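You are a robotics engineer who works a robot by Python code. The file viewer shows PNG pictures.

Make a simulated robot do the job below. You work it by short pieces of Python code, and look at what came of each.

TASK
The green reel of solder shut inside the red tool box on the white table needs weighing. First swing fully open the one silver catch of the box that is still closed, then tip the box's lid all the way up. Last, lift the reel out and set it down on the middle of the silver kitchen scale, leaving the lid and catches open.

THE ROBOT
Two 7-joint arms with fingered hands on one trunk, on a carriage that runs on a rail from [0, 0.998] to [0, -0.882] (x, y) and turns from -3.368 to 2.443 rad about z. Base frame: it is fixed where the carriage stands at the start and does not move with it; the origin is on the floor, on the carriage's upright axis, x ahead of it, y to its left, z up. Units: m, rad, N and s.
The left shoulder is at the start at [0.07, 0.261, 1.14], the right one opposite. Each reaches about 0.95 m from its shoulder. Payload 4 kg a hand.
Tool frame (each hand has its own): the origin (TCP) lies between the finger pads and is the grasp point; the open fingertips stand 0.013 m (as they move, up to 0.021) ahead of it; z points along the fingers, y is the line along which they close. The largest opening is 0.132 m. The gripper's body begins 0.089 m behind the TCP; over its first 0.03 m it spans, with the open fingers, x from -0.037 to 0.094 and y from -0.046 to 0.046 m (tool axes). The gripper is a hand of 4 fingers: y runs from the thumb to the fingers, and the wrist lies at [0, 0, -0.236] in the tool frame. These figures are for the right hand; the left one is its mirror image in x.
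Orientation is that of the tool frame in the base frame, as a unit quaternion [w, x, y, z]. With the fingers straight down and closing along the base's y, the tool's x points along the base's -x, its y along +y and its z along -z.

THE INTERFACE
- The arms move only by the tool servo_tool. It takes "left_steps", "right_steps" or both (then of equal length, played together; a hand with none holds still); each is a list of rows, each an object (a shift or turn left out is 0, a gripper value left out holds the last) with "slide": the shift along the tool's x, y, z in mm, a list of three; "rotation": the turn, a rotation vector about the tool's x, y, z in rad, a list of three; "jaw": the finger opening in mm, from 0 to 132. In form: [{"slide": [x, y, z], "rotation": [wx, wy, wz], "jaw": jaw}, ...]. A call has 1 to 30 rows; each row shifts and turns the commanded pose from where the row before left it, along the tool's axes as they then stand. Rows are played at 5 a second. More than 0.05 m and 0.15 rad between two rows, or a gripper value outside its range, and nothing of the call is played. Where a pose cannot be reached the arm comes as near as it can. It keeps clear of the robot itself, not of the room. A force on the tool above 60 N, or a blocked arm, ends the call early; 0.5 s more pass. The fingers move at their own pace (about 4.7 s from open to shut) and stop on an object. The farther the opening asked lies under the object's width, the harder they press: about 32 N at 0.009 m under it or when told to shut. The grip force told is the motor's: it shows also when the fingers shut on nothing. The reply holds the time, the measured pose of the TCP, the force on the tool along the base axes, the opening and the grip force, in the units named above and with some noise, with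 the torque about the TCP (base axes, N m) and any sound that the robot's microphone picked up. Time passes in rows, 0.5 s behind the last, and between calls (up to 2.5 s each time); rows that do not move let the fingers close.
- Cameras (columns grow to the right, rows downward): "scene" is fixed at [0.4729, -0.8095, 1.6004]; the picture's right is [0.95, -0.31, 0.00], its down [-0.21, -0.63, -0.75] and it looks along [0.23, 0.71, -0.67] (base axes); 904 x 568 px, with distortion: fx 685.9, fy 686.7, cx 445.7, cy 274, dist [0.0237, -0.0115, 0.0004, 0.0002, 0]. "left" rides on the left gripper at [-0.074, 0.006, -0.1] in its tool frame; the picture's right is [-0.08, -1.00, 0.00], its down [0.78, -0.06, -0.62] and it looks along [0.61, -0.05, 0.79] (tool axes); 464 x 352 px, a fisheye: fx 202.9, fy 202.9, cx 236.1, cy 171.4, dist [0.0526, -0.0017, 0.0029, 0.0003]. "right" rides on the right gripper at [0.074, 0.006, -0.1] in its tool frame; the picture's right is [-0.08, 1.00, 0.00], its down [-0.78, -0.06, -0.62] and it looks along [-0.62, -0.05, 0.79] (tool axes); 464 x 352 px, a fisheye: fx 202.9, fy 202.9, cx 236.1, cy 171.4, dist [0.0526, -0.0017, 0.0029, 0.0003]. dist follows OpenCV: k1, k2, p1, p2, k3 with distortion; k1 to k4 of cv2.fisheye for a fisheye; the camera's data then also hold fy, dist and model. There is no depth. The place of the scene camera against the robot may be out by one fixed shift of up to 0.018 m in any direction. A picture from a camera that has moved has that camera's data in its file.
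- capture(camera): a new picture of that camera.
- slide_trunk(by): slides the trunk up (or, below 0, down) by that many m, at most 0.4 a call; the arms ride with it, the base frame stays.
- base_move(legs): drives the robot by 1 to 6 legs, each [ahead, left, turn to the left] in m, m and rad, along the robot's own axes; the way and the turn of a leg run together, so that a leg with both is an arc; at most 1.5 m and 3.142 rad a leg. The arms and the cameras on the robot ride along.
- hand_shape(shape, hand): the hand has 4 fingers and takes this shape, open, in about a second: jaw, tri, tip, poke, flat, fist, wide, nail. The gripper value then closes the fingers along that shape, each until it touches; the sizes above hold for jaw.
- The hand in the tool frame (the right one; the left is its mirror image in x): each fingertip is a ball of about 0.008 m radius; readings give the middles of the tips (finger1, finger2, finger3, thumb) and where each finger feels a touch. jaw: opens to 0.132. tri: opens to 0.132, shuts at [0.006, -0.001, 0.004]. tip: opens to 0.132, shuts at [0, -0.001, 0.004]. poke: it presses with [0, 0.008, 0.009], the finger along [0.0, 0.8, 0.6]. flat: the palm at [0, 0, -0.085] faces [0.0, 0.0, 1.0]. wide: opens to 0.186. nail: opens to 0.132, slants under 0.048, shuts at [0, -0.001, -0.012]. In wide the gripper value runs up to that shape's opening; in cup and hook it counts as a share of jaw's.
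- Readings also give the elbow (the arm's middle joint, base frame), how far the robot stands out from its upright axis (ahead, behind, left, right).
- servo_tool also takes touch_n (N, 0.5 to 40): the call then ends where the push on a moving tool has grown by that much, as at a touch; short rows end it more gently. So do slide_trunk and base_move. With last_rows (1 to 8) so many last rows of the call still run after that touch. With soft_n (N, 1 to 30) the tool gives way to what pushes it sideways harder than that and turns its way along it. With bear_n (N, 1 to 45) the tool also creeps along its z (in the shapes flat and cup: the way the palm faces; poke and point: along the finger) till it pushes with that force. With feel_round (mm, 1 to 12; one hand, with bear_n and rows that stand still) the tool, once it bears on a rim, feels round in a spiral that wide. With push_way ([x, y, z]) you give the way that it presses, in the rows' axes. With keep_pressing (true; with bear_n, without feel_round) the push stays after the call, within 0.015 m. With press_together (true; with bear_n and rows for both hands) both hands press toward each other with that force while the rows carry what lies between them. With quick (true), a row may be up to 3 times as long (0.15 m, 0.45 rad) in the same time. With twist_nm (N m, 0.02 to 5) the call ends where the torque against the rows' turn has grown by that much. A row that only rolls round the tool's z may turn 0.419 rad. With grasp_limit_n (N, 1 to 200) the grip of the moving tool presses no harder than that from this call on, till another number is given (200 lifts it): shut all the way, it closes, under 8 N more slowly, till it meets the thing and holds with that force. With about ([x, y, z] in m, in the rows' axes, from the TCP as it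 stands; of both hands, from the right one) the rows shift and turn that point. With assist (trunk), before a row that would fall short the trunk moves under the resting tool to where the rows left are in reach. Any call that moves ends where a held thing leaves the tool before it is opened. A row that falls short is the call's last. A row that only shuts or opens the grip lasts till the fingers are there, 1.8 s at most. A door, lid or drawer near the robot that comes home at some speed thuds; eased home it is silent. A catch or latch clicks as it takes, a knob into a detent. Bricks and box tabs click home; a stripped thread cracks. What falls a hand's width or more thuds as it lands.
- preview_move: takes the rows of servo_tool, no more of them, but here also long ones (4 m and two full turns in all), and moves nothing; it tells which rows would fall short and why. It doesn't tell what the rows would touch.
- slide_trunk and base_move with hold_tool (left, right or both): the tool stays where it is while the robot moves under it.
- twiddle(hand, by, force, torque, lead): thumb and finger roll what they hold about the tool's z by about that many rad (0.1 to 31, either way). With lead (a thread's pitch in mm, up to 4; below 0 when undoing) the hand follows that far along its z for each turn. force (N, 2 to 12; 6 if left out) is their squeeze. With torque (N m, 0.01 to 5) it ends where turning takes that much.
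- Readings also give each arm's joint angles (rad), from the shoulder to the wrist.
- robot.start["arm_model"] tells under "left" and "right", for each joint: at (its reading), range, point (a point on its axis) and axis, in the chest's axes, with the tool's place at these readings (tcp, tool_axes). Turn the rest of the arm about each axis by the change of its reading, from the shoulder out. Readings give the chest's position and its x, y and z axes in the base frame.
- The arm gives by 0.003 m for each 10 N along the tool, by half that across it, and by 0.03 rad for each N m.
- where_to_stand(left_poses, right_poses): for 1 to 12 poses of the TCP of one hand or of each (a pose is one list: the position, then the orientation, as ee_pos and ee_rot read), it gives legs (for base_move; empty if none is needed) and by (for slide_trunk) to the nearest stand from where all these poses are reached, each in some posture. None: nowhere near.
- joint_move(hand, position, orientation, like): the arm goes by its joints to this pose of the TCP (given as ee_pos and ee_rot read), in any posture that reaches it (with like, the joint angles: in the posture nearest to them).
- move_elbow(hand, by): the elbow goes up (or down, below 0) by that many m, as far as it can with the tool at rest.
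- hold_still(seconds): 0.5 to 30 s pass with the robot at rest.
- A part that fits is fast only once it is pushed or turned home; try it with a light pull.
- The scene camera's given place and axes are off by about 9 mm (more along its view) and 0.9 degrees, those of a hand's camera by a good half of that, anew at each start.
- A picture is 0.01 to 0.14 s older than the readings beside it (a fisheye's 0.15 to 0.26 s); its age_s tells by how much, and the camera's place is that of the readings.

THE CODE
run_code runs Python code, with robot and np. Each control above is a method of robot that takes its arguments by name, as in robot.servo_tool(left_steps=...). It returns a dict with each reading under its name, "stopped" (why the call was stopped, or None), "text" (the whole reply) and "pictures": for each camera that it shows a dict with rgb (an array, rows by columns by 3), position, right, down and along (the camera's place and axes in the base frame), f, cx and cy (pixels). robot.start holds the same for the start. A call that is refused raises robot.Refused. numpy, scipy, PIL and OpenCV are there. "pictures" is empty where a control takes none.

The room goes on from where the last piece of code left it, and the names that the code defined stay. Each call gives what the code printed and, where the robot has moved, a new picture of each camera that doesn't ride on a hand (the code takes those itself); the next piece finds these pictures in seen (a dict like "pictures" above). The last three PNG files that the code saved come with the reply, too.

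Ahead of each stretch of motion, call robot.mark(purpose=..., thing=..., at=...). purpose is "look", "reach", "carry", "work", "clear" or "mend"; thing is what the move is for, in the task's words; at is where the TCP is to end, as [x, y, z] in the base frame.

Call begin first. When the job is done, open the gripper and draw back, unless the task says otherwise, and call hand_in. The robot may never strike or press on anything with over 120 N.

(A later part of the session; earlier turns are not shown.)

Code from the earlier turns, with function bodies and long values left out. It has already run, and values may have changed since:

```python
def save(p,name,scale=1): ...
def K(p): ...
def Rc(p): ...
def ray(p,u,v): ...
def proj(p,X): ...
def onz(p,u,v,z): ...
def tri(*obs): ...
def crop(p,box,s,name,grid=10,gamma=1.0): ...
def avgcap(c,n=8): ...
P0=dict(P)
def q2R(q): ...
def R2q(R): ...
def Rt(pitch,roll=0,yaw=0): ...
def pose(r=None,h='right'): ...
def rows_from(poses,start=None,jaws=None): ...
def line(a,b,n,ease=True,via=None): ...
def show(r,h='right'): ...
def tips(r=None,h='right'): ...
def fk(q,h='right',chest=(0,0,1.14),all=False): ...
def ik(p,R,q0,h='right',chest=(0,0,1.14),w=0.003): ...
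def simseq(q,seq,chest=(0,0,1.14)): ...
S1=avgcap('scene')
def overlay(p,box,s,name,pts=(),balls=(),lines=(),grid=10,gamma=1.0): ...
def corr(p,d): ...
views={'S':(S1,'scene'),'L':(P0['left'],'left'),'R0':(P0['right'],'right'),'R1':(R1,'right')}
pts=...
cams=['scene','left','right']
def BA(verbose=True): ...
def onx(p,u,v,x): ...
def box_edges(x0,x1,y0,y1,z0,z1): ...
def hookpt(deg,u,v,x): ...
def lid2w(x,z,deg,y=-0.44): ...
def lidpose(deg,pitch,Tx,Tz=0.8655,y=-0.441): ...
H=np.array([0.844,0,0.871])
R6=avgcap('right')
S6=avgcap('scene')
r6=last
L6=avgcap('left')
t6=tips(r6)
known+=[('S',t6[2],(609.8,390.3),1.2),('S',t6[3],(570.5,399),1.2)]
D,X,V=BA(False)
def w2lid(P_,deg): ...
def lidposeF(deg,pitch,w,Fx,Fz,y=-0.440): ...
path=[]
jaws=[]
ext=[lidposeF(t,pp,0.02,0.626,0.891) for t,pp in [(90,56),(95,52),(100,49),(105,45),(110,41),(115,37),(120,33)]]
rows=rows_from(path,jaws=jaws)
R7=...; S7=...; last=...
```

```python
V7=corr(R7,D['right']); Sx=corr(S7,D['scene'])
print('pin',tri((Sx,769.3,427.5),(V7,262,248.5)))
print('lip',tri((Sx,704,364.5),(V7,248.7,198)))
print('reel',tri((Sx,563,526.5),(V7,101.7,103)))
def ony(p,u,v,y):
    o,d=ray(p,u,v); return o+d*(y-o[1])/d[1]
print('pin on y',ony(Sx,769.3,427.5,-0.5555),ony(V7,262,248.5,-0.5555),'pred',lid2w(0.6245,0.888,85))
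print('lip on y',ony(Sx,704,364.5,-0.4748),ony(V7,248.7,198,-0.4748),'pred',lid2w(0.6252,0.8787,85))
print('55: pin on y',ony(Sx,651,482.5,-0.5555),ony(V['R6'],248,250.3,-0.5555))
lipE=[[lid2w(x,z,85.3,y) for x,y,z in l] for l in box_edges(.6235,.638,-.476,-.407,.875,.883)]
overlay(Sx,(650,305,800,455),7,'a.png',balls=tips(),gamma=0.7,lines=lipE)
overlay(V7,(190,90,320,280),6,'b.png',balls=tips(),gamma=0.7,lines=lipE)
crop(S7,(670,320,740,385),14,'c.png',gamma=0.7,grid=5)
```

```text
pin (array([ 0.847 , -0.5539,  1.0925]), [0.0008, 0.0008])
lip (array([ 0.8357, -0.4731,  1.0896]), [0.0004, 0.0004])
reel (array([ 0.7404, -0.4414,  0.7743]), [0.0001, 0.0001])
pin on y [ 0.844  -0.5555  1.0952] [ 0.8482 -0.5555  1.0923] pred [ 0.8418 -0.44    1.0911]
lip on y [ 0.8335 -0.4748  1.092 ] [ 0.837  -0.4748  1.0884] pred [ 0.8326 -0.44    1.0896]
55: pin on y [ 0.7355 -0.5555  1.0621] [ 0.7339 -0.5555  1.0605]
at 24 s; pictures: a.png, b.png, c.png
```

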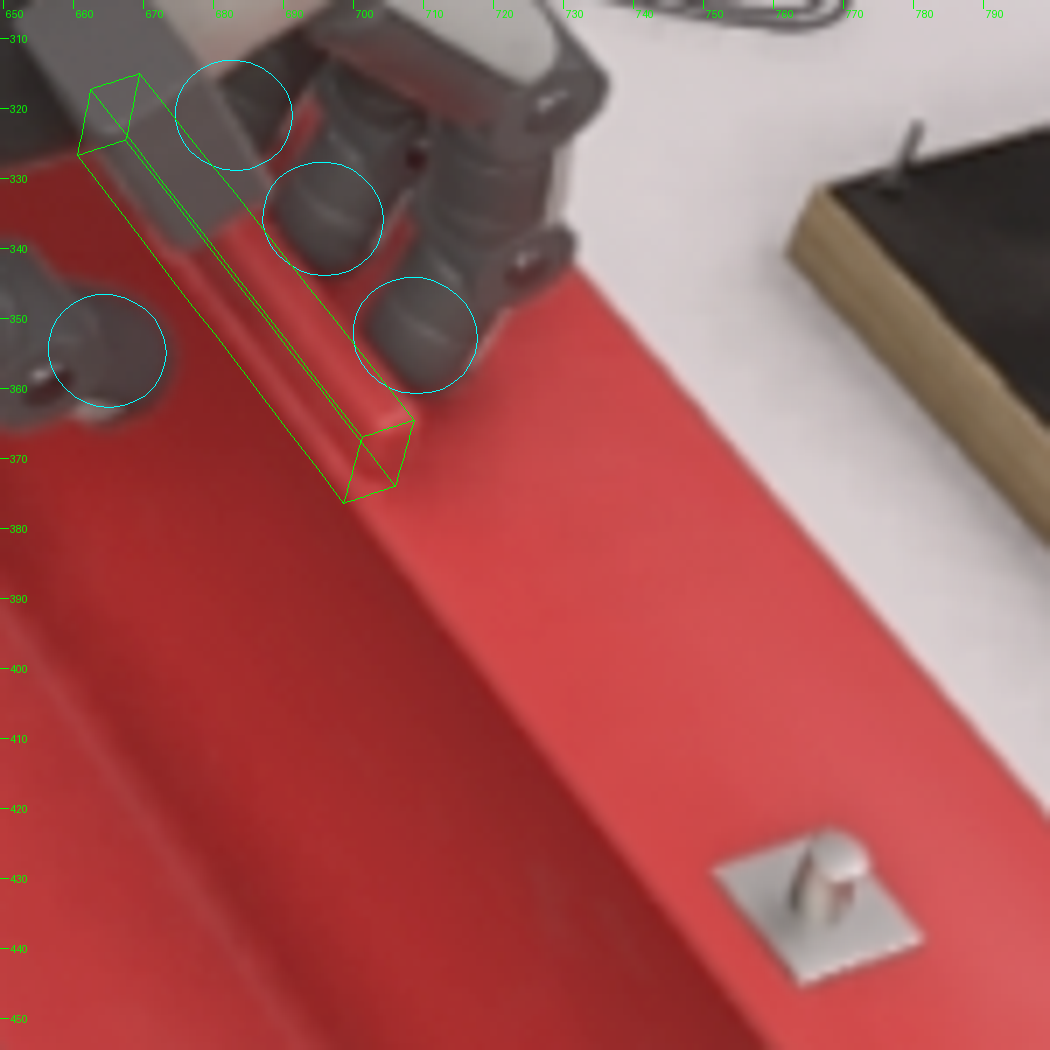

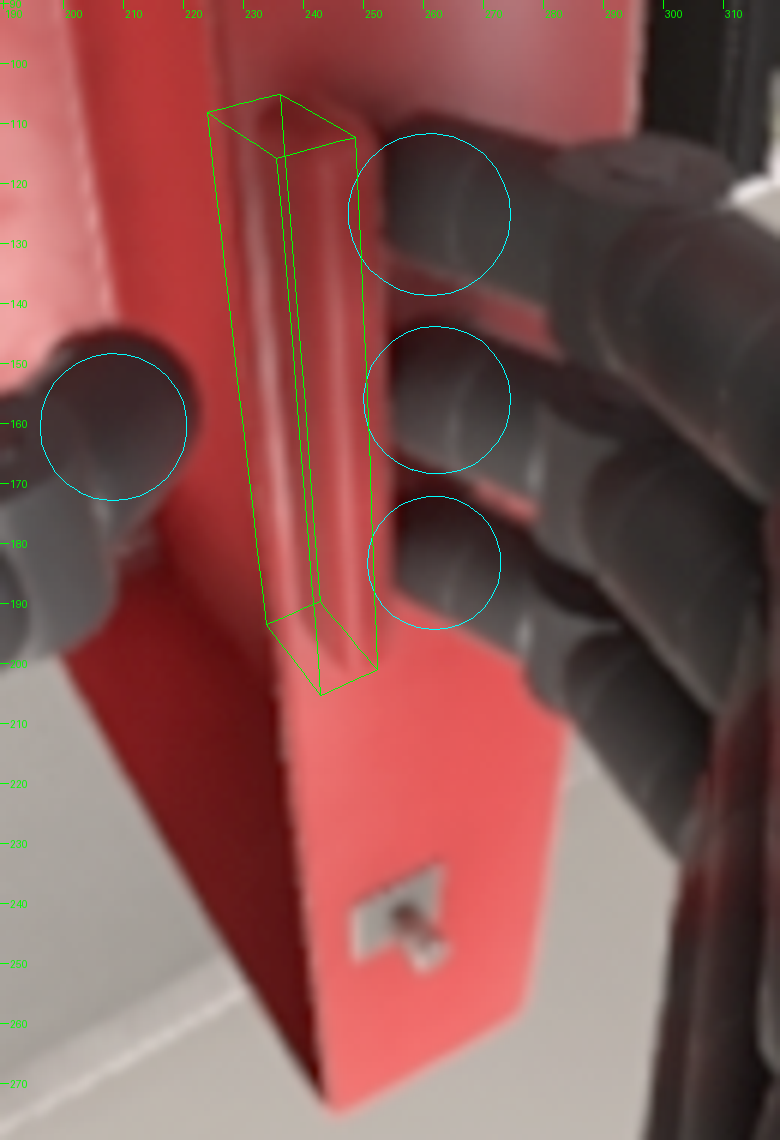

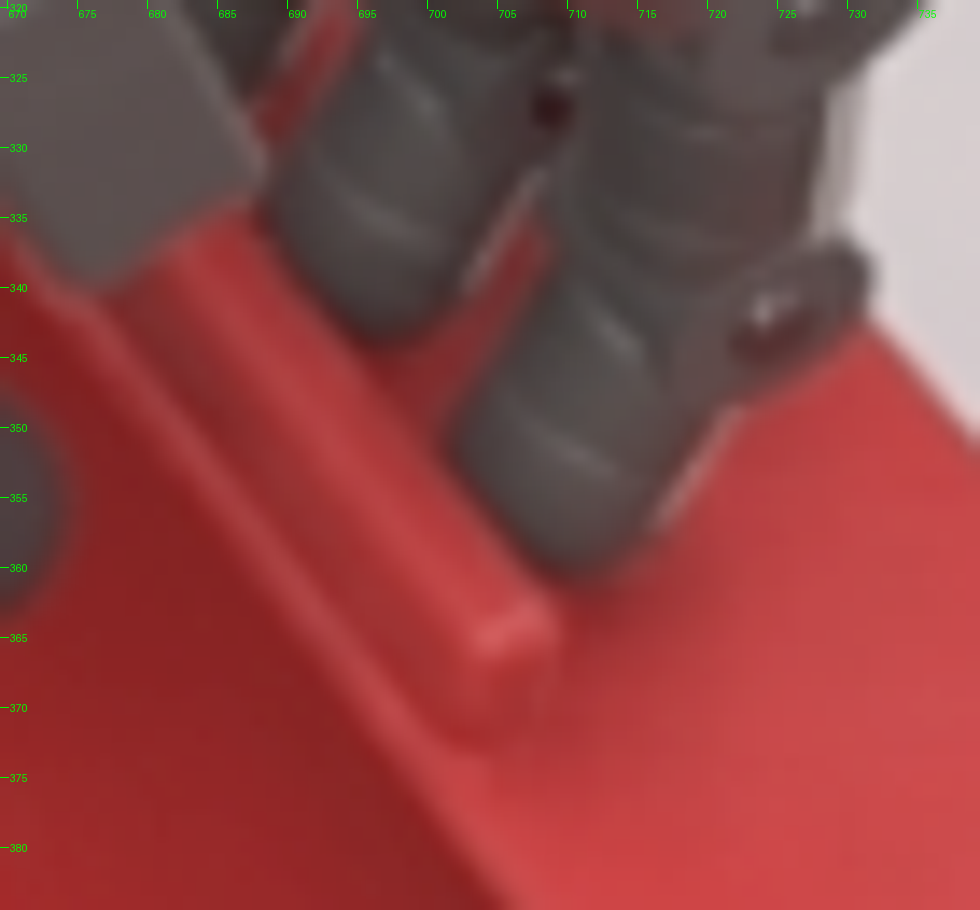

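```python
Ft=np.array(last['right_fingertips'][1]); print(w2lid(tips()[1],86))
def lidposeF(deg,pitch,Fx,Fz=0.8894,y=-0.440):
    R_=Rt(pitch,90); return (lid2w(Fx,Fz,deg,y)-R_@Ft,R_)
def sched(t): return lidposeF(t,np.interp(t,[86,92,102,112,122],[57.8,55.5,48,40,32]),np.interp(t,[86,92,102,112],[0.6241,0.6243,0.6257,0.6265]))
path=[sched(t) for t in np.linspace(87,102,15)]
robot.mark(purpose='work',thing="tool box's lid",at=path[-1][0].tolist())
last=robot.servo_tool(right_steps=rows_from(path),touch_n=4); show(last); print(tips()); print(path[-1][0]); print(last['text'].split('chest axes')[1])
R8=avgcap('right'); S8=avgcap('scene'); r8=last
overlay(corr(R8,D['right']),(150,70,340,290),5,'a.png',balls=tips(),gamma=0.7)
overlay(corr(S8,D['scene']),(680,280,904,500),5,'b.png',balls=tips(),gamma=0.7,pts=[lid2w(0.621,0.888,t,-0.5555) for t in (90,95,100,105,110)])
```

```text
[0.6243 0.8896]
stopped: None t 27.3
  right_ee_pos [0.8932, -0.4396, 1.0726]
  right_ee_rot [0.251, 0.66, 0.661, 0.252]
  right_ft_force [1.6, 0.6, 0.8]
  right_moment [-0.02, -0.01, 0.01]
  right_width 0.0167
  right_gripper_force 0.0
  right_shape jaw
  right_fingertips [[0.0221, 0.0166, 0.0053], [0.0001, 0.0173, 0.005], [-0.023, 0.0171, 0.0045], [0.0001, -0.0178, 0.0038]]
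  right_touch [[0.0231, 0.0143, 0.0], [0.0005, 0.0138, 0.0006], [-0.0228, 0.0138, 0.0016], None]
  right_joint angles [1.466, 0.407, -0.705, 0.733, 0.761, -1.276, 0.11]
  right_elbow [0.4207, -0.3883, 1.1277]
  right joints allow a turn about the tool's z of [3.142, -3.316]
  robot x, y, heading [0.0018, 0.0048, -0.0]
  chest position [0.0005, -0.0, 1.1388]
[[ 0.9091 -0.4175  1.0797]
 [ 0.9094 -0.4395  1.0804]
 [ 0.909  -0.4626  1.0806]
 [ 0.8824 -0.4395  1.0579]]
[ 0.8912 -0.4401  1.0728]
: [[1.0, 0.0, -0.0001], [0.0, 1.0, -0.0004], [0.0001, 0.0004, 1.0]]
at 27 s; pictures: scene, a.png, b.png
```

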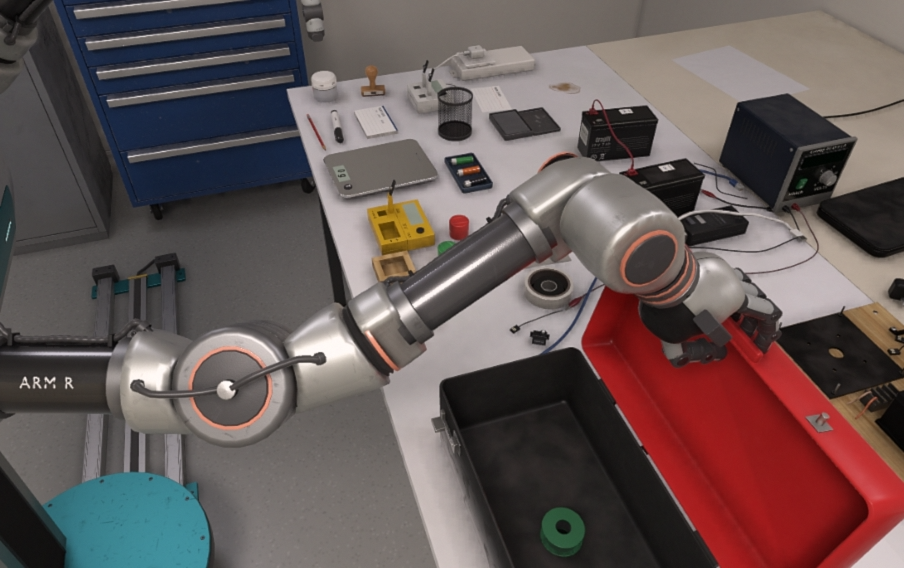

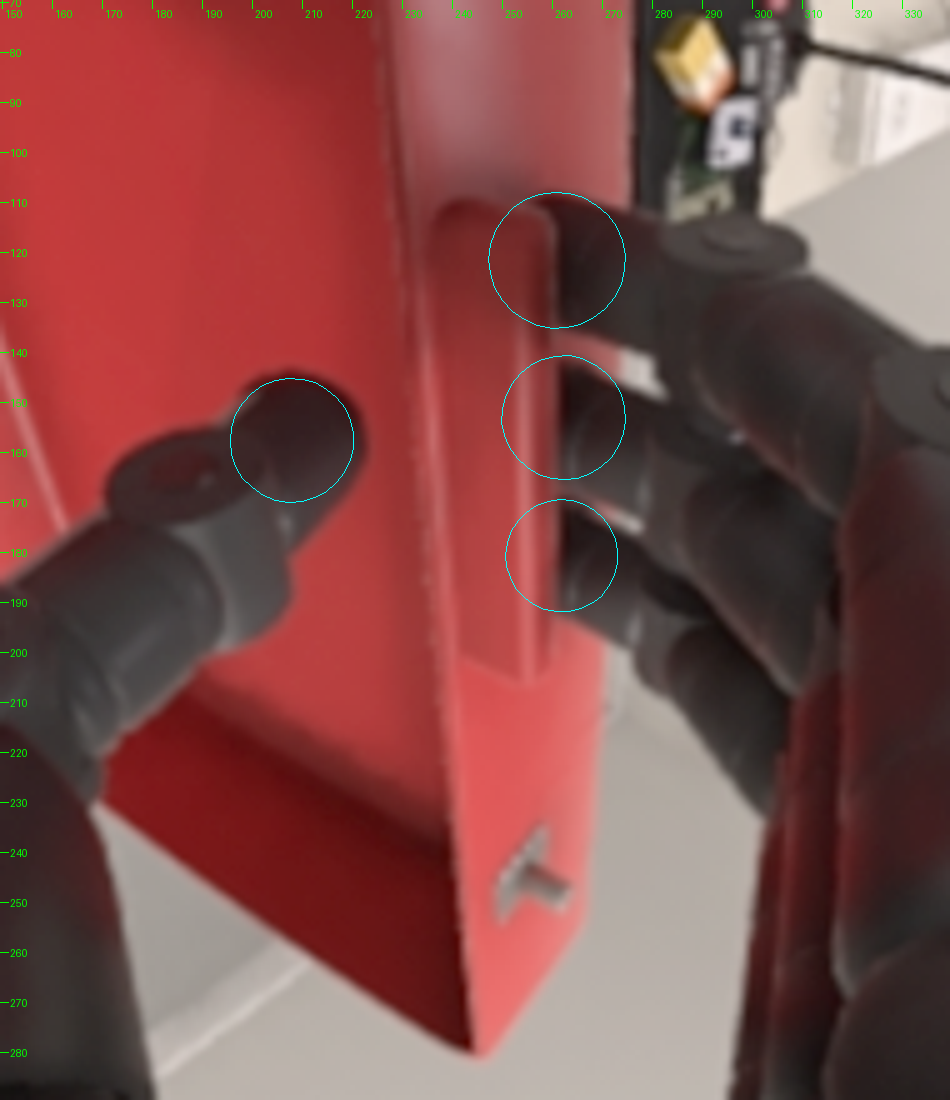

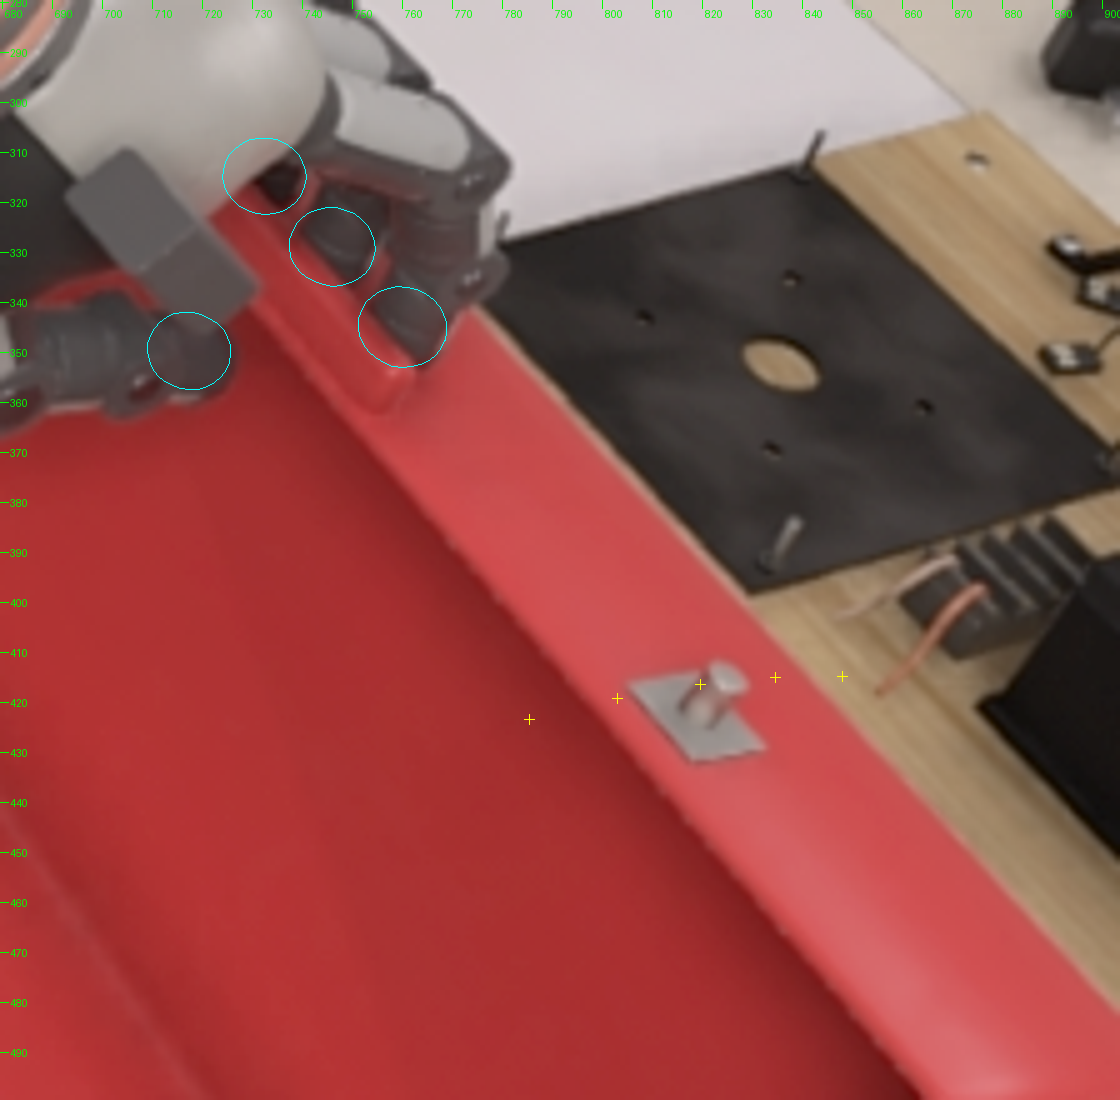

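```python
path=[sched(t) for t in np.linspace(103.3,108.5,6)]
robot.mark(purpose='work',thing="tool box's lid",at=path[-1][0].tolist())
last=robot.servo_tool(right_steps=rows_from(path),touch_n=4); show(last); print(tips()); print(path[-1][0]); print(last['text'].split('chest axes')[1])
R8=avgcap('right'); S8=avgcap('scene'); r8=last
overlay(corr(R8,D['right']),(150,70,340,290),5,'a.png',balls=tips(),gamma=0.7)
overlay(corr(S8,D['scene']),(680,280,904,500),5,'b.png',balls=tips(),gamma=0.7,pts=[lid2w(0.621,0.888,t,-0.5555) for t in (90,95,100,105,110)])
```

```text
stopped: stopped in row 6 (right hand): the force on the tool changed by as much as was asked; the commanded pose now lies on the row's line, as far along as the tool got t 29.1
  right_ee_pos [0.9096, -0.4403, 1.0673]
  right_ee_rot [0.28, 0.648, 0.649, 0.283]
  right_ft_force [0.7, -0.7, 2.7]
  right_moment [0.01, 0.0, 0.02]
  right_width 0.0155
  right_gripper_force 0.0
  right_shape jaw
  right_fingertips [[0.0235, 0.0157, 0.0058], [-0.0001, 0.0165, 0.0061], [-0.0235, 0.0161, 0.0048], [0.0001, -0.0178, 0.0038]]
  right_touch [[0.0228, 0.0097, 0.0092], [0.0, 0.0098, 0.0093], [-0.023, 0.0097, 0.0087], None]
  right_joint angles [1.431, 0.405, -0.693, 0.735, 0.742, -1.162, 0.11]
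  right_elbow [0.4205, -0.391, 1.1135]
  right joints allow a turn about the tool's z of [3.142, -3.316]
  robot x, y, heading [0.0018, 0.0048, -0.0]
  chest position [-0.0001, -0.0002, 1.1388]
[[ 0.9245 -0.4168  1.0749]
 [ 0.9253 -0.4404  1.0752]
 [ 0.9242 -0.4638  1.0757]
 [ 0.9002 -0.4402  1.0517]]
[ 0.9151 -0.4401  1.0624]
: [[1.0, 0.0, 0.0005], [0.0, 1.0, -0.0002], [-0.0005, 0.0002, 1.0]]
stopped in row 6 (right hand): the force on the tool changed by as much as was asked; the commanded pose now lies on the row's line, as far along as the tool got
at 29 s; pictures: scene, a.png, b.png
```

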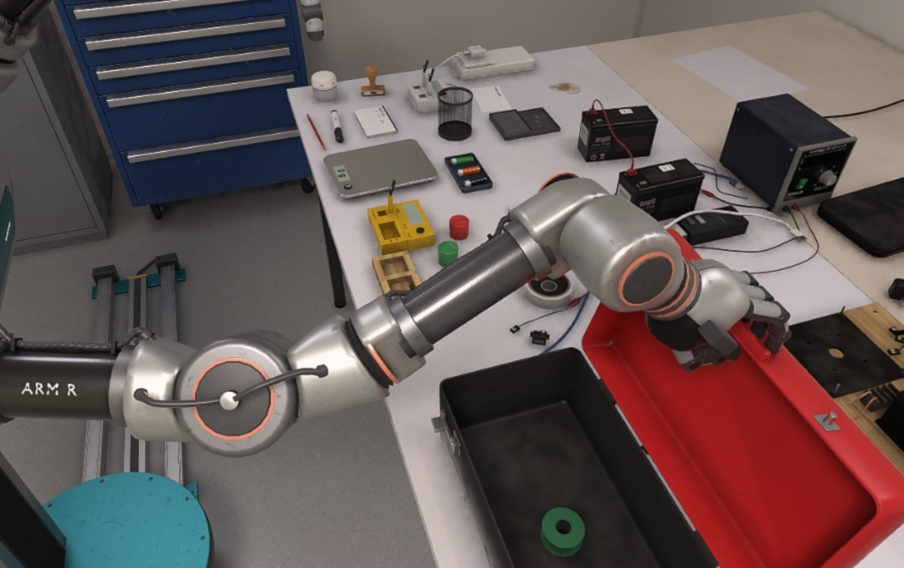

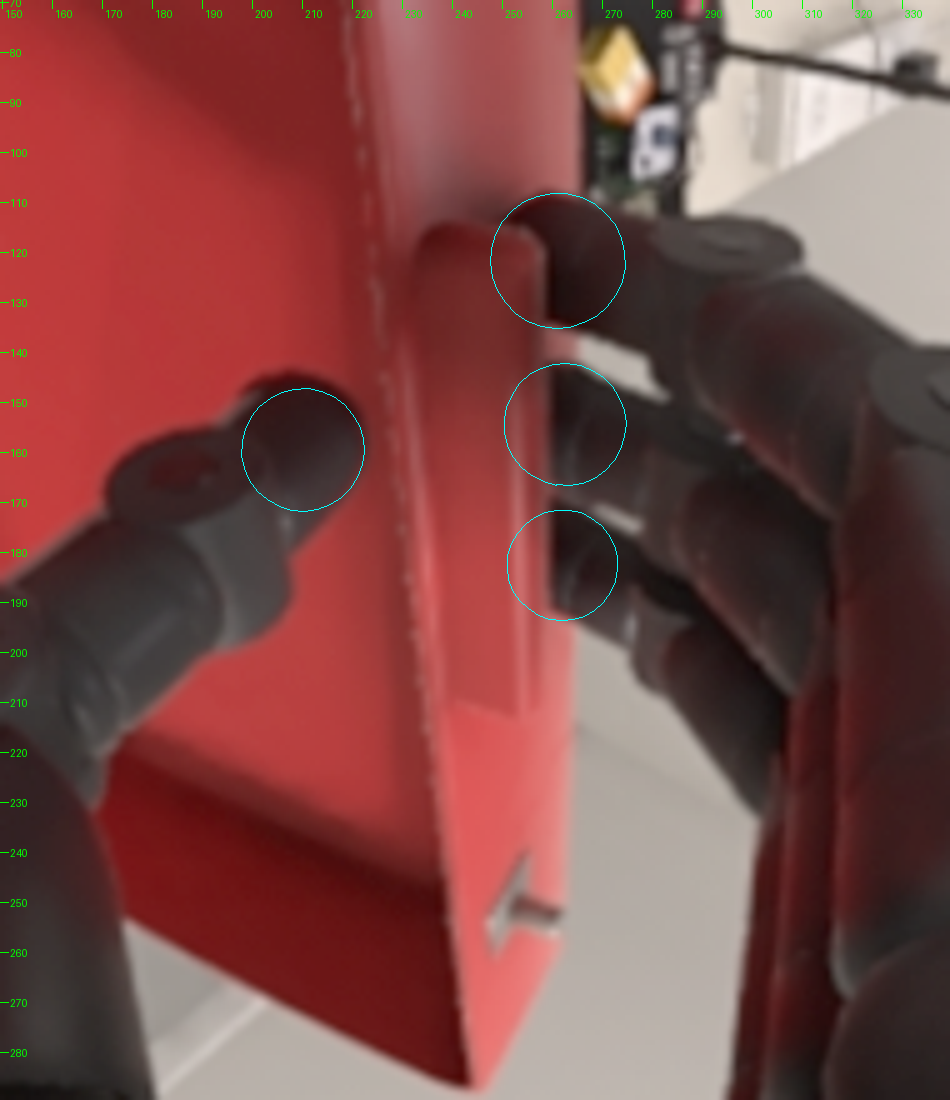

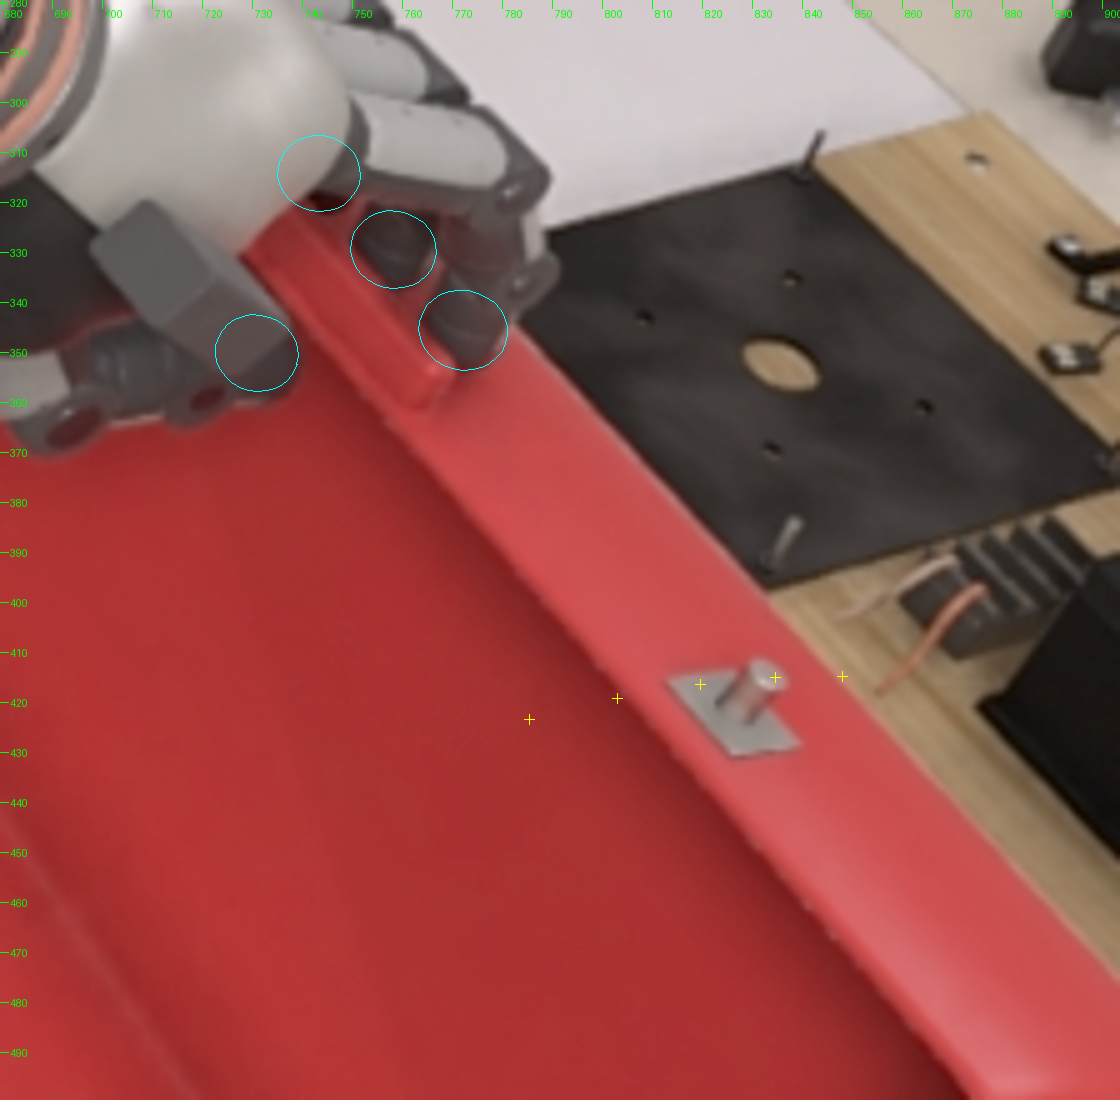

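```python
from scipy.interpolate import PchipInterpolator, CubicSpline
p0,R0_=pose(); yv,zv=R0_[:,1],R0_[:,2]
clr=[(p0+yv*d,R0_) for d in (0.001,0.002,0.003,0.004)]+[(p0+yv*0.005-zv*d,R0_) for d in (0.003,0.010,0.022)]
reel=np.array([0.7403,-0.4414,0.7744])
way=np.array([[*clr[-1][0],43.3],[0.862,-0.4405,1.100,48],[0.812,-0.441,1.085,58],[0.768,-0.441,1.025,72],[0.745,-0.4414,0.945,84],[0.7403,-0.4414,0.87,89.5],[0.7403,-0.4414,0.82,90]])
sN=np.array([0,2,4.5,8,11.5,15,19.]); f=PchipInterpolator(sN,way)
path=clr+[(f(s)[:3],Rt(f(s)[3],90)) for s in range(1,20)]
rows=rows_from(path,jaws=82)
print(max(np.linalg.norm(r['slide']) for r in rows),max(np.linalg.norm(r['rotation']) for r in rows))
txt=robot.preview_move(right_steps=rows_from(path+[(np.array([0.7403,-0.4414,0.765]),Rt(90,90))]))['text']; print(txt)
print([np.linalg.norm(onz(Sx,*uv,0.7744)[:2]-reel[:2]).round(4) for uv in [(541.3,524),(584.8,530),(560,506.5),(565,547.8)]])
for z in (0.747,0.750,0.753): print(z,np.linalg.norm(onz(Sx,563,556.7,z)[:2]-reel[:2]).round(4))
```

```text
24.706273575753993 0.07503
every row is in reach
right fingertips at the last pose, as now bent (base frame): [[0.754, -0.42, 0.757], [0.754, -0.443, 0.757], [0.754, -0.466, 0.758], [0.72, -0.443, 0.759]]
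[np.float64(0.0271), np.float64(0.0274), np.float64(0.0272), np.float64(0.0278)]
0.747 0.0259
0.75 0.0274
0.753 0.0288
at 29 s; pictures: scene
```

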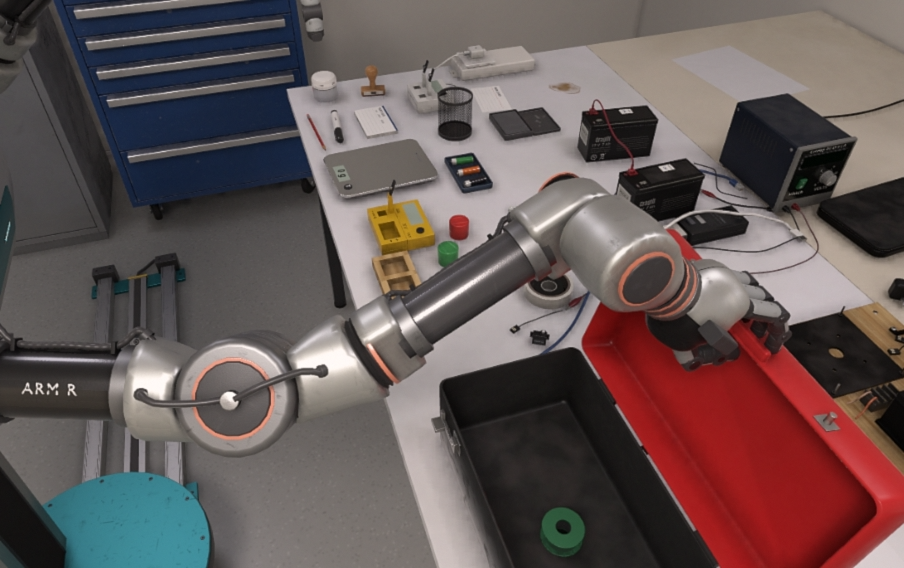

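```python
robot.mark(purpose='clear',thing="tool box's lid",at=clr[-1][0].tolist())
last=robot.servo_tool(right_steps=rows[:7]); show(last); print(last['text'].split('chest axes')[1])
ok=last['stopped'] is None and not any(t is not None for t in last.get('right_touch',[]))
if ok:
    robot.mark(purpose='reach',thing='green reel of solder',at=path[-1][0].tolist())
    last=robot.servo_tool(right_steps=rows_from(path[7:],jaws=82)); show(last); print(tips()); print(last['text'].split('chest axes')[1])
R9=avgcap('right'); S9=avgcap('scene'); r9=last
def circ(c,r,z): return [(c[0]+r*np.cos(t),c[1]+r*np.sin(t),z) for t in np.linspace(0,2*np.pi,25)]
overlay(corr(R9,D['right']),(60,0,420,320),3,'a.png',balls=tips(),gamma=0.7,grid=20,lines=[circ(reel,.0274,.7744),circ(reel,.0274,.75)])
overlay(corr(S9,D['scene']),(680,280,904,500),4,'b.png',gamma=0.7,grid=20,pts=[lid2w(0.621,0.888,t,-0.5555) for t in (90,95,100,105,110)])
```

```text
stopped: None t 31.9
  right_ee_pos [0.8971, -0.4412, 1.0802]
  right_ee_rot [0.279, 0.649, 0.649, 0.282]
  right_ft_force [-0.5, 0.5, -0.6]
  right_moment [-0.03, 0.0, -0.01]
  right_width 0.0807
  right_gripper_force 0.1
  right_shape jaw
  right_fingertips [[0.0233, 0.0488, 0.0053], [0.0, 0.0483, 0.004], [-0.0231, 0.0481, 0.0053], [0.0, -0.0511, 0.0039]]
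  right_joint angles [1.408, 0.44, -0.672, 0.845, 0.728, -1.229, 0.147]
  right_elbow [0.4143, -0.4018, 1.1077]
  right joints allow a turn about the tool's z of [3.142, -3.316]
  robot x, y, heading [0.0018, 0.0048, -0.0]
  chest position [0.0003, -0.0005, 1.1388]
: [[1.0, 0.0, 0.0001], [0.0, 1.0, 0.0], [-0.0001, 0.0, 1.0]]
stopped: None t 36.1
  right_ee_pos [0.7386, -0.4421, 0.8222]
  right_ee_rot [-0.001, 0.707, 0.708, -0.001]
  right_ft_force [-0.3, -0.1, 0.3]
  right_moment [-0.03, 0.0, -0.03]
  right_width 0.0807
  right_gripper_force 0.0
  right_shape jaw
  right_fingertips [[0.0233, 0.0488, 0.0053], [0.0, 0.0483, 0.004], [-0.0229, 0.0495, 0.0056], [0.0, -0.0511, 0.0039]]
  right_joint angles [1.192, 0.431, -0.766, 0.761, 0.871, -1.721, 0.131]
  right_elbow [0.4021, -0.3976, 1.0313]
  right joints allow a turn about the tool's z of [3.142, -3.142]
  robot x, y, heading [0.0018, 0.0048, -0.0]
  chest position [0.0005, -0.0004, 1.1385]
[[ 0.7874 -0.4187  0.8168]
 [ 0.7869 -0.442   0.8181]
 [ 0.7881 -0.4649  0.8165]
 [ 0.6875 -0.4422  0.8184]]
: [[1.0, 0.0, -0.0001], [0.0, 1.0, -0.0001], [0.0001, 0.0001, 1.0]]
at 36 s; pictures: scene, a.png, b.png
```

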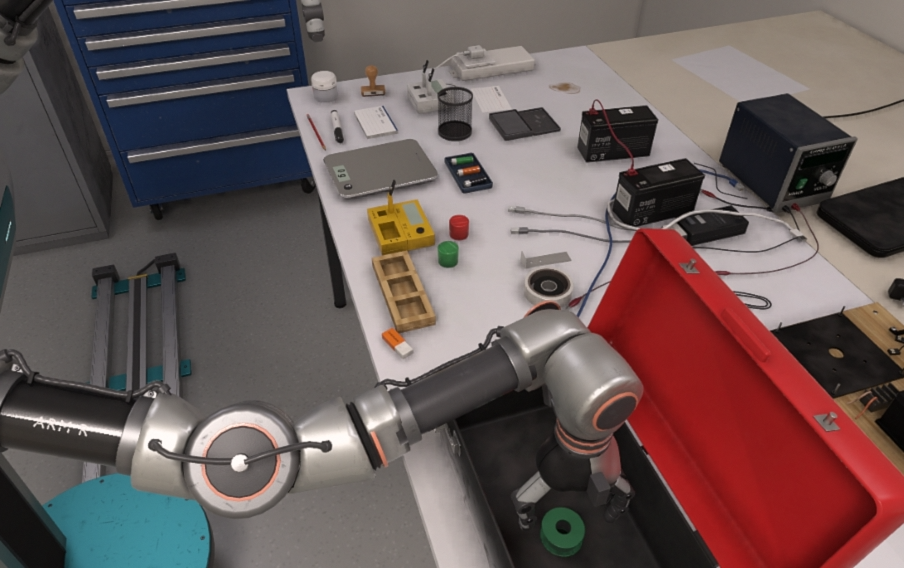

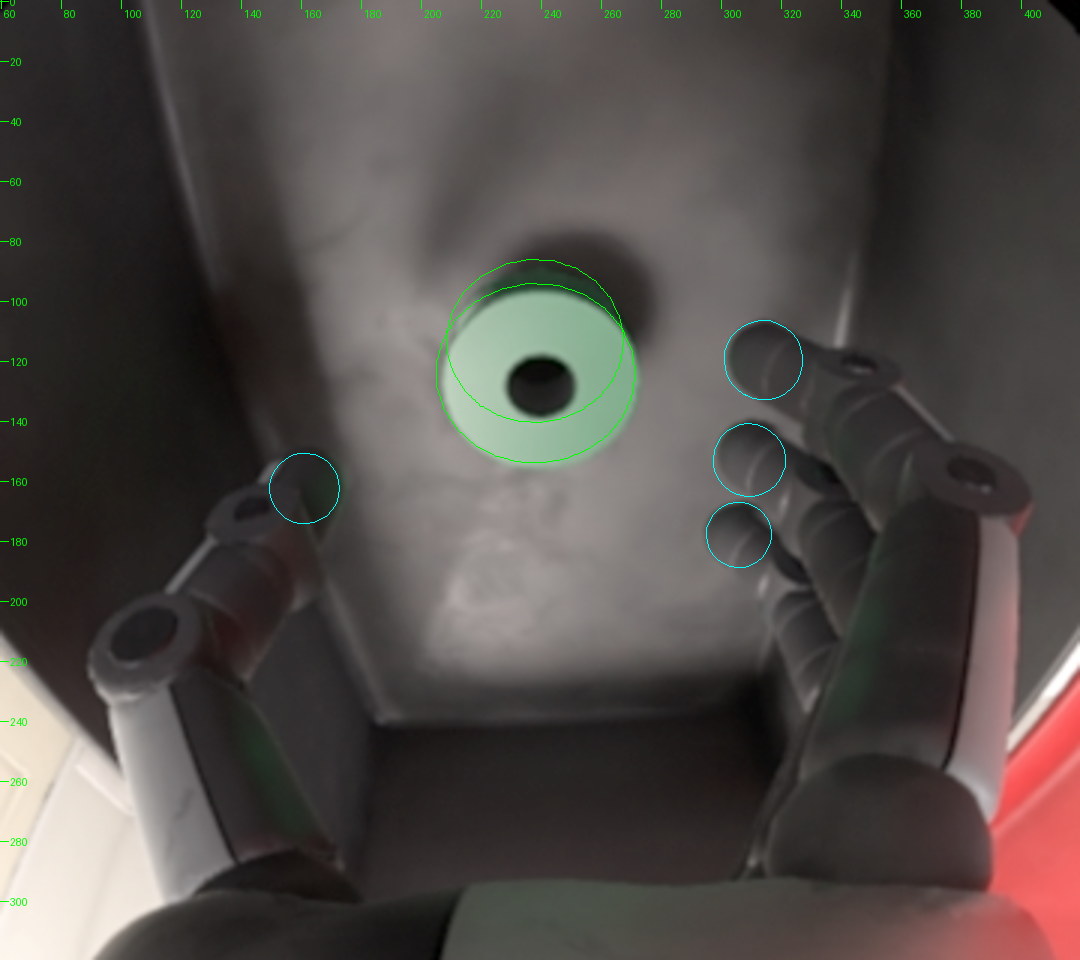

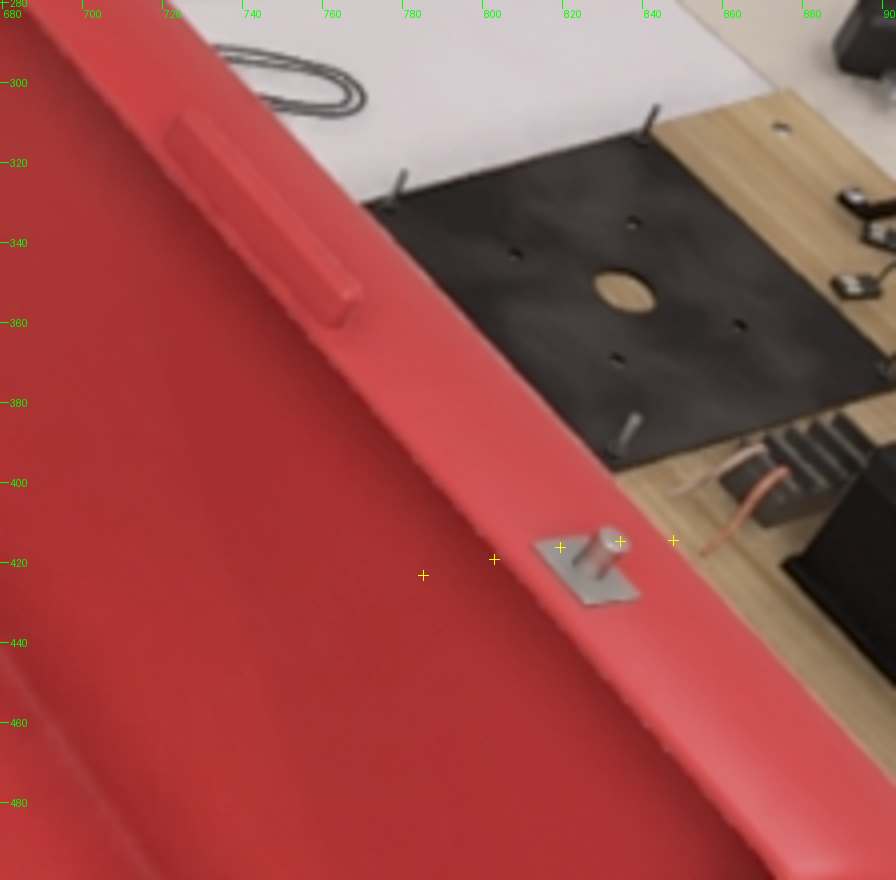

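```python
print(onz(corr(R9,D['right']),239.7,128,0.7744))
g=np.array([0.7410,-0.4420,0.7705])
path=line(pose(),(g,Rt(90,90)),7)
rows=rows_from(path,jaws=[82,82,82,82,76,72,68])+[{'jaw':0},{'jaw':0},{}]
robot.mark(purpose='reach',thing='green reel of solder',at=g.tolist())
last=robot.servo_tool(right_steps=rows,grasp_limit_n=16); show(last); print(tips()); print(last['text'].split('chest axes')[1])
R10=avgcap('right'); r10=last
overlay(corr(R10,D['right']),(100,40,380,280),4,'a.png',balls=tips(),gamma=0.7,grid=20,lines=[circ(g,.0274,.7744),circ(g,.0274,.75)])
crop(S1,(315,130,445,205),10,'b.png',grid=5)
```

```text
[ 0.7415 -0.4432  0.7744]
stopped: None t 40.4
  right_ee_pos [0.7407, -0.4427, 0.7719]
  right_ee_rot [0.002, 0.707, 0.707, 0.0]
  right_ft_force [0.1, 0.3, -0.1]
  right_mean force [-0.09, -0.06, -0.08]
  right_moment [-0.01, 0.0, 0.04]
  right_width 0.0346
  right_gripper_force 15.6
  right_shape jaw
  right_fingertips [[0.0229, 0.0174, 0.0045], [0.0, 0.0296, 0.0057], [-0.0233, 0.0184, 0.0052], [0.0001, -0.0274, 0.0027]]
  right_touch [[0.0175, 0.0162, -0.001], [-0.0002, 0.0244, 0.0019], [-0.0187, 0.017, 0.0004], [-0.0005, -0.0235, -0.0016]]
  right_joint angles [1.169, 0.386, -0.794, 0.625, 0.86, -1.59, 0.08]
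  right_elbow [0.4014, -0.3793, 1.0221]
  right joints allow a turn about the tool's z of [3.142, -3.142]
  robot x, y, heading [0.0018, 0.0048, -0.0]
  chest position [0.0005, -0.0006, 1.1385]
[[ 0.7581 -0.4198  0.7674]
 [ 0.7703 -0.4427  0.7663]
 [ 0.7591 -0.466   0.7668]
 [ 0.7133 -0.4426  0.7691]]
: [[1.0, 0.0, -0.0001], [0.0, 1.0, 0.0001], [0.0001, -0.0001, 1.0]]
at 40 s; pictures: scene, a.png, b.png
```

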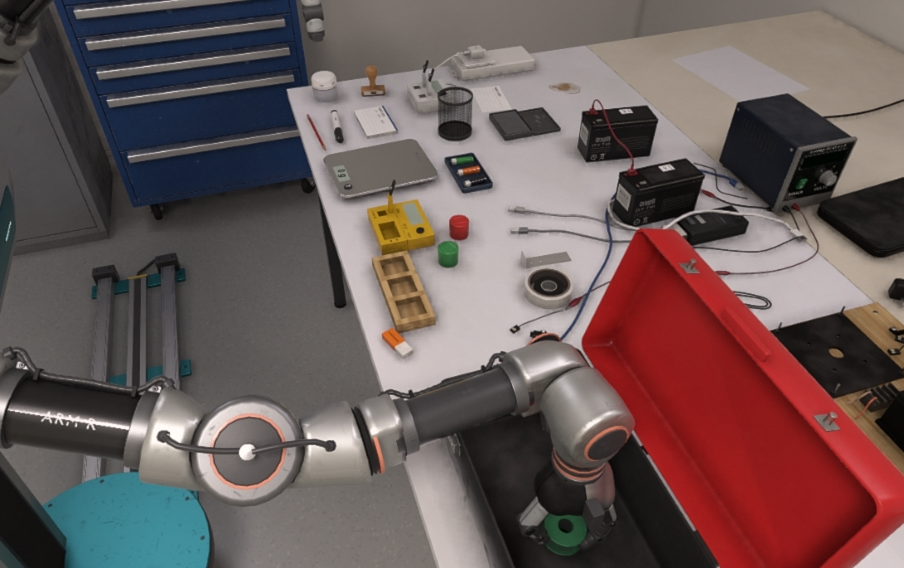

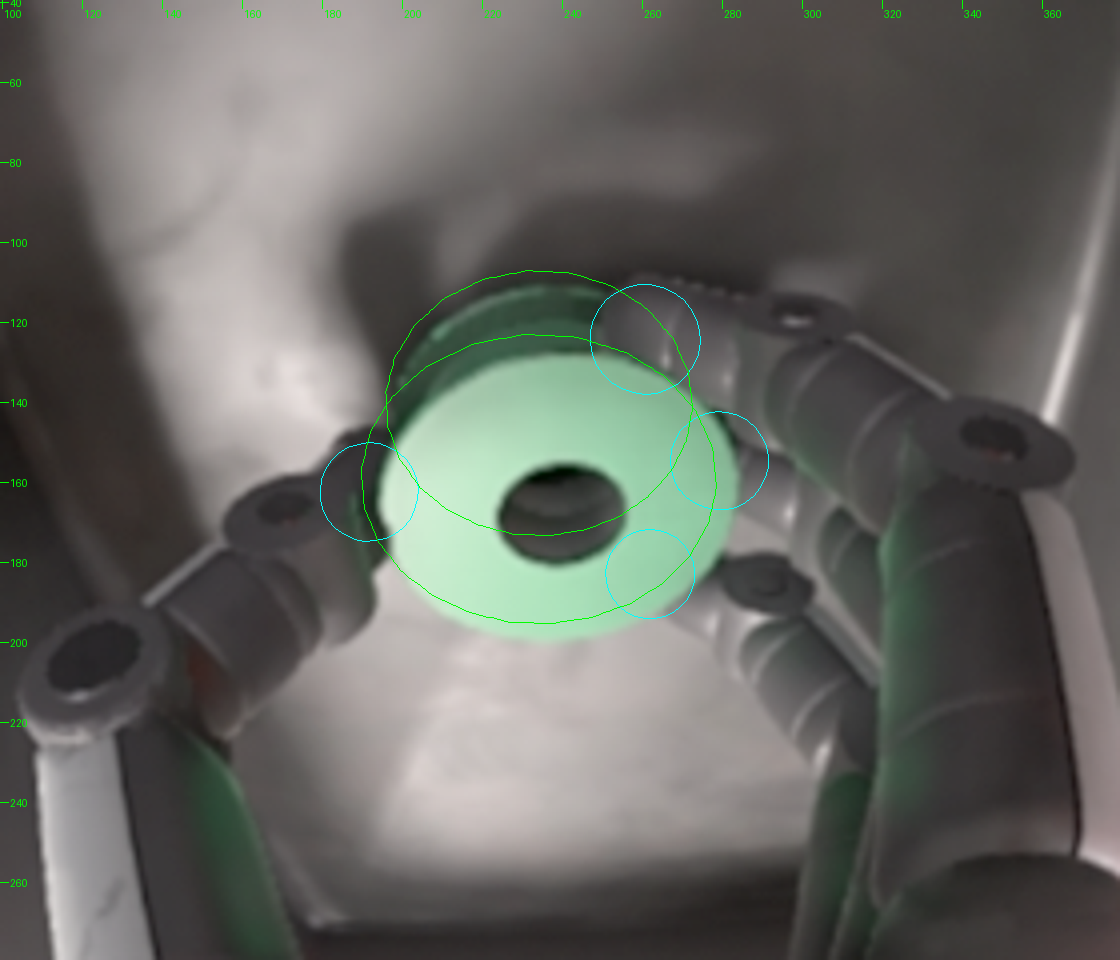

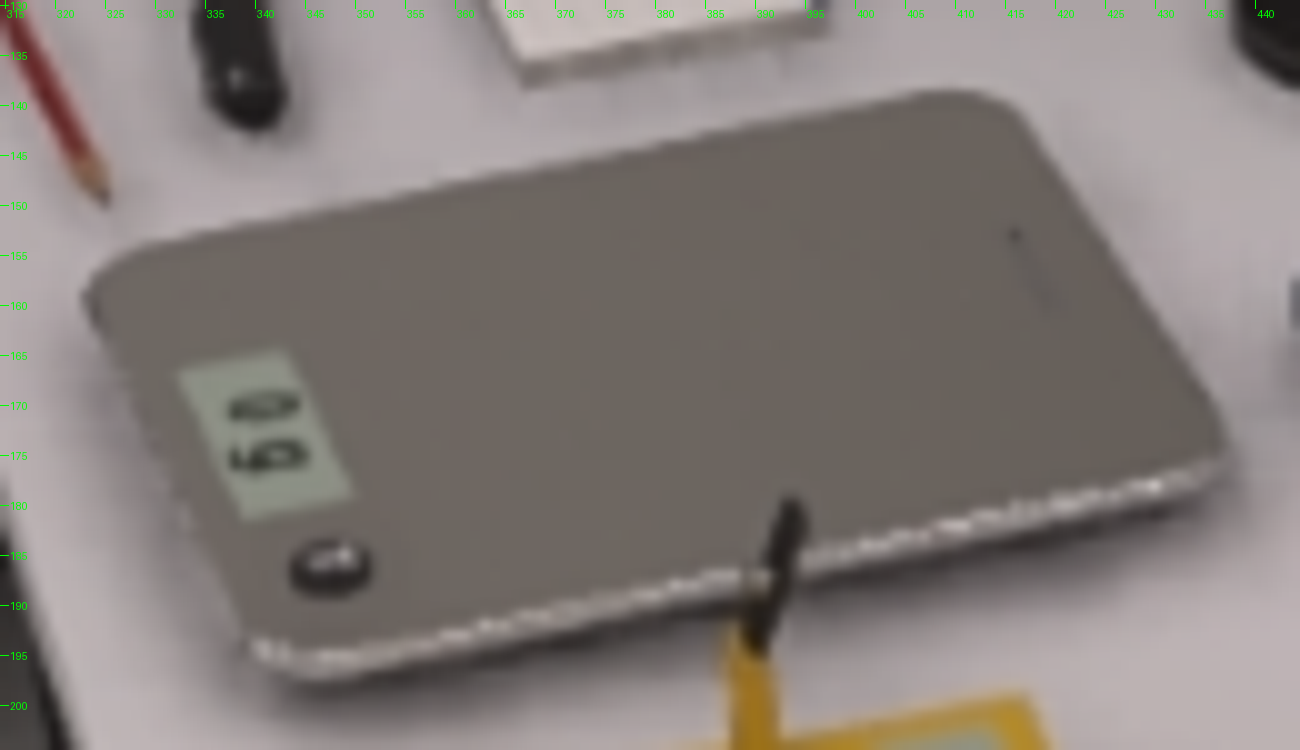

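```python
Sx=corr(S1,D['scene']); zs=0.7655
E={'far':[(330,153.3),(405,138.8)],'right':[(419,144.5),(434,166.5)],'near':[(350,194.5),(430,177.2)],'left':[(324.5,162),(337,189.5)]}
W={k:[onz(Sx,*uv,zs) for uv in v] for k,v in E.items()}
def inter(a,b):
    t=np.linalg.solve(np.c_[(a[1]-a[0])[:2],-(b[1]-b[0])[:2]],(b[0]-a[0])[:2]); return a[0]+t[0]*(a[1]-a[0])
C=np.array([inter(W[a],W[b]) for a,b in [('far','left'),('far','right'),('near','right'),('near','left')]]); print(C,C.mean(0))
sc=C.mean(0)
print('antenna',tri((Sx,393.7,179.5),(V['R0'],435.3,142.5)))
print('cup top',tri((Sx,455,95.5),(V['R0'],451,180)))
print('reel now',onz(corr(R10,D['right']),240,167.7,0.7755))
print(robot.preview_move(right_steps=rows_from([(np.array([0.74,-0.4427,0.92]),Rt(90,90)),(np.array([0.725,-0.36,0.95]),Rt(90,90)),(np.array([0.72,-0.2,0.95]),Rt(90,90)),(np.array([0.72,-0.1,0.94]),Rt(90,90)),(np.array([0.72,-0.1,0.79]),Rt(90,90))]))['text'])
crop(P0['left'],(0,0,232,352),3,'a.png',grid=20,gamma=0.8)
```

```text
[[0.6072 0.5261 0.7655]
 [0.824  0.5341 0.7655]
 [0.834  0.3682 0.7655]
 [0.6157 0.3581 0.7655]] [0.7202 0.4466 0.7655]
antenna (array([0.7119, 0.2752, 0.8405]), [0.0006, 0.0006])
cup top (array([0.9313, 0.5604, 0.8411]), [0.002, 0.002])
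reel now [ 0.7444 -0.4443  0.7755]
every row is in reach
right fingertips at the last pose, as now bent (base frame): [[0.739, -0.076, 0.785], [0.751, -0.099, 0.785], [0.74, -0.122, 0.785], [0.694, -0.099, 0.787]]
at 40 s; pictures: scene, a.png
```

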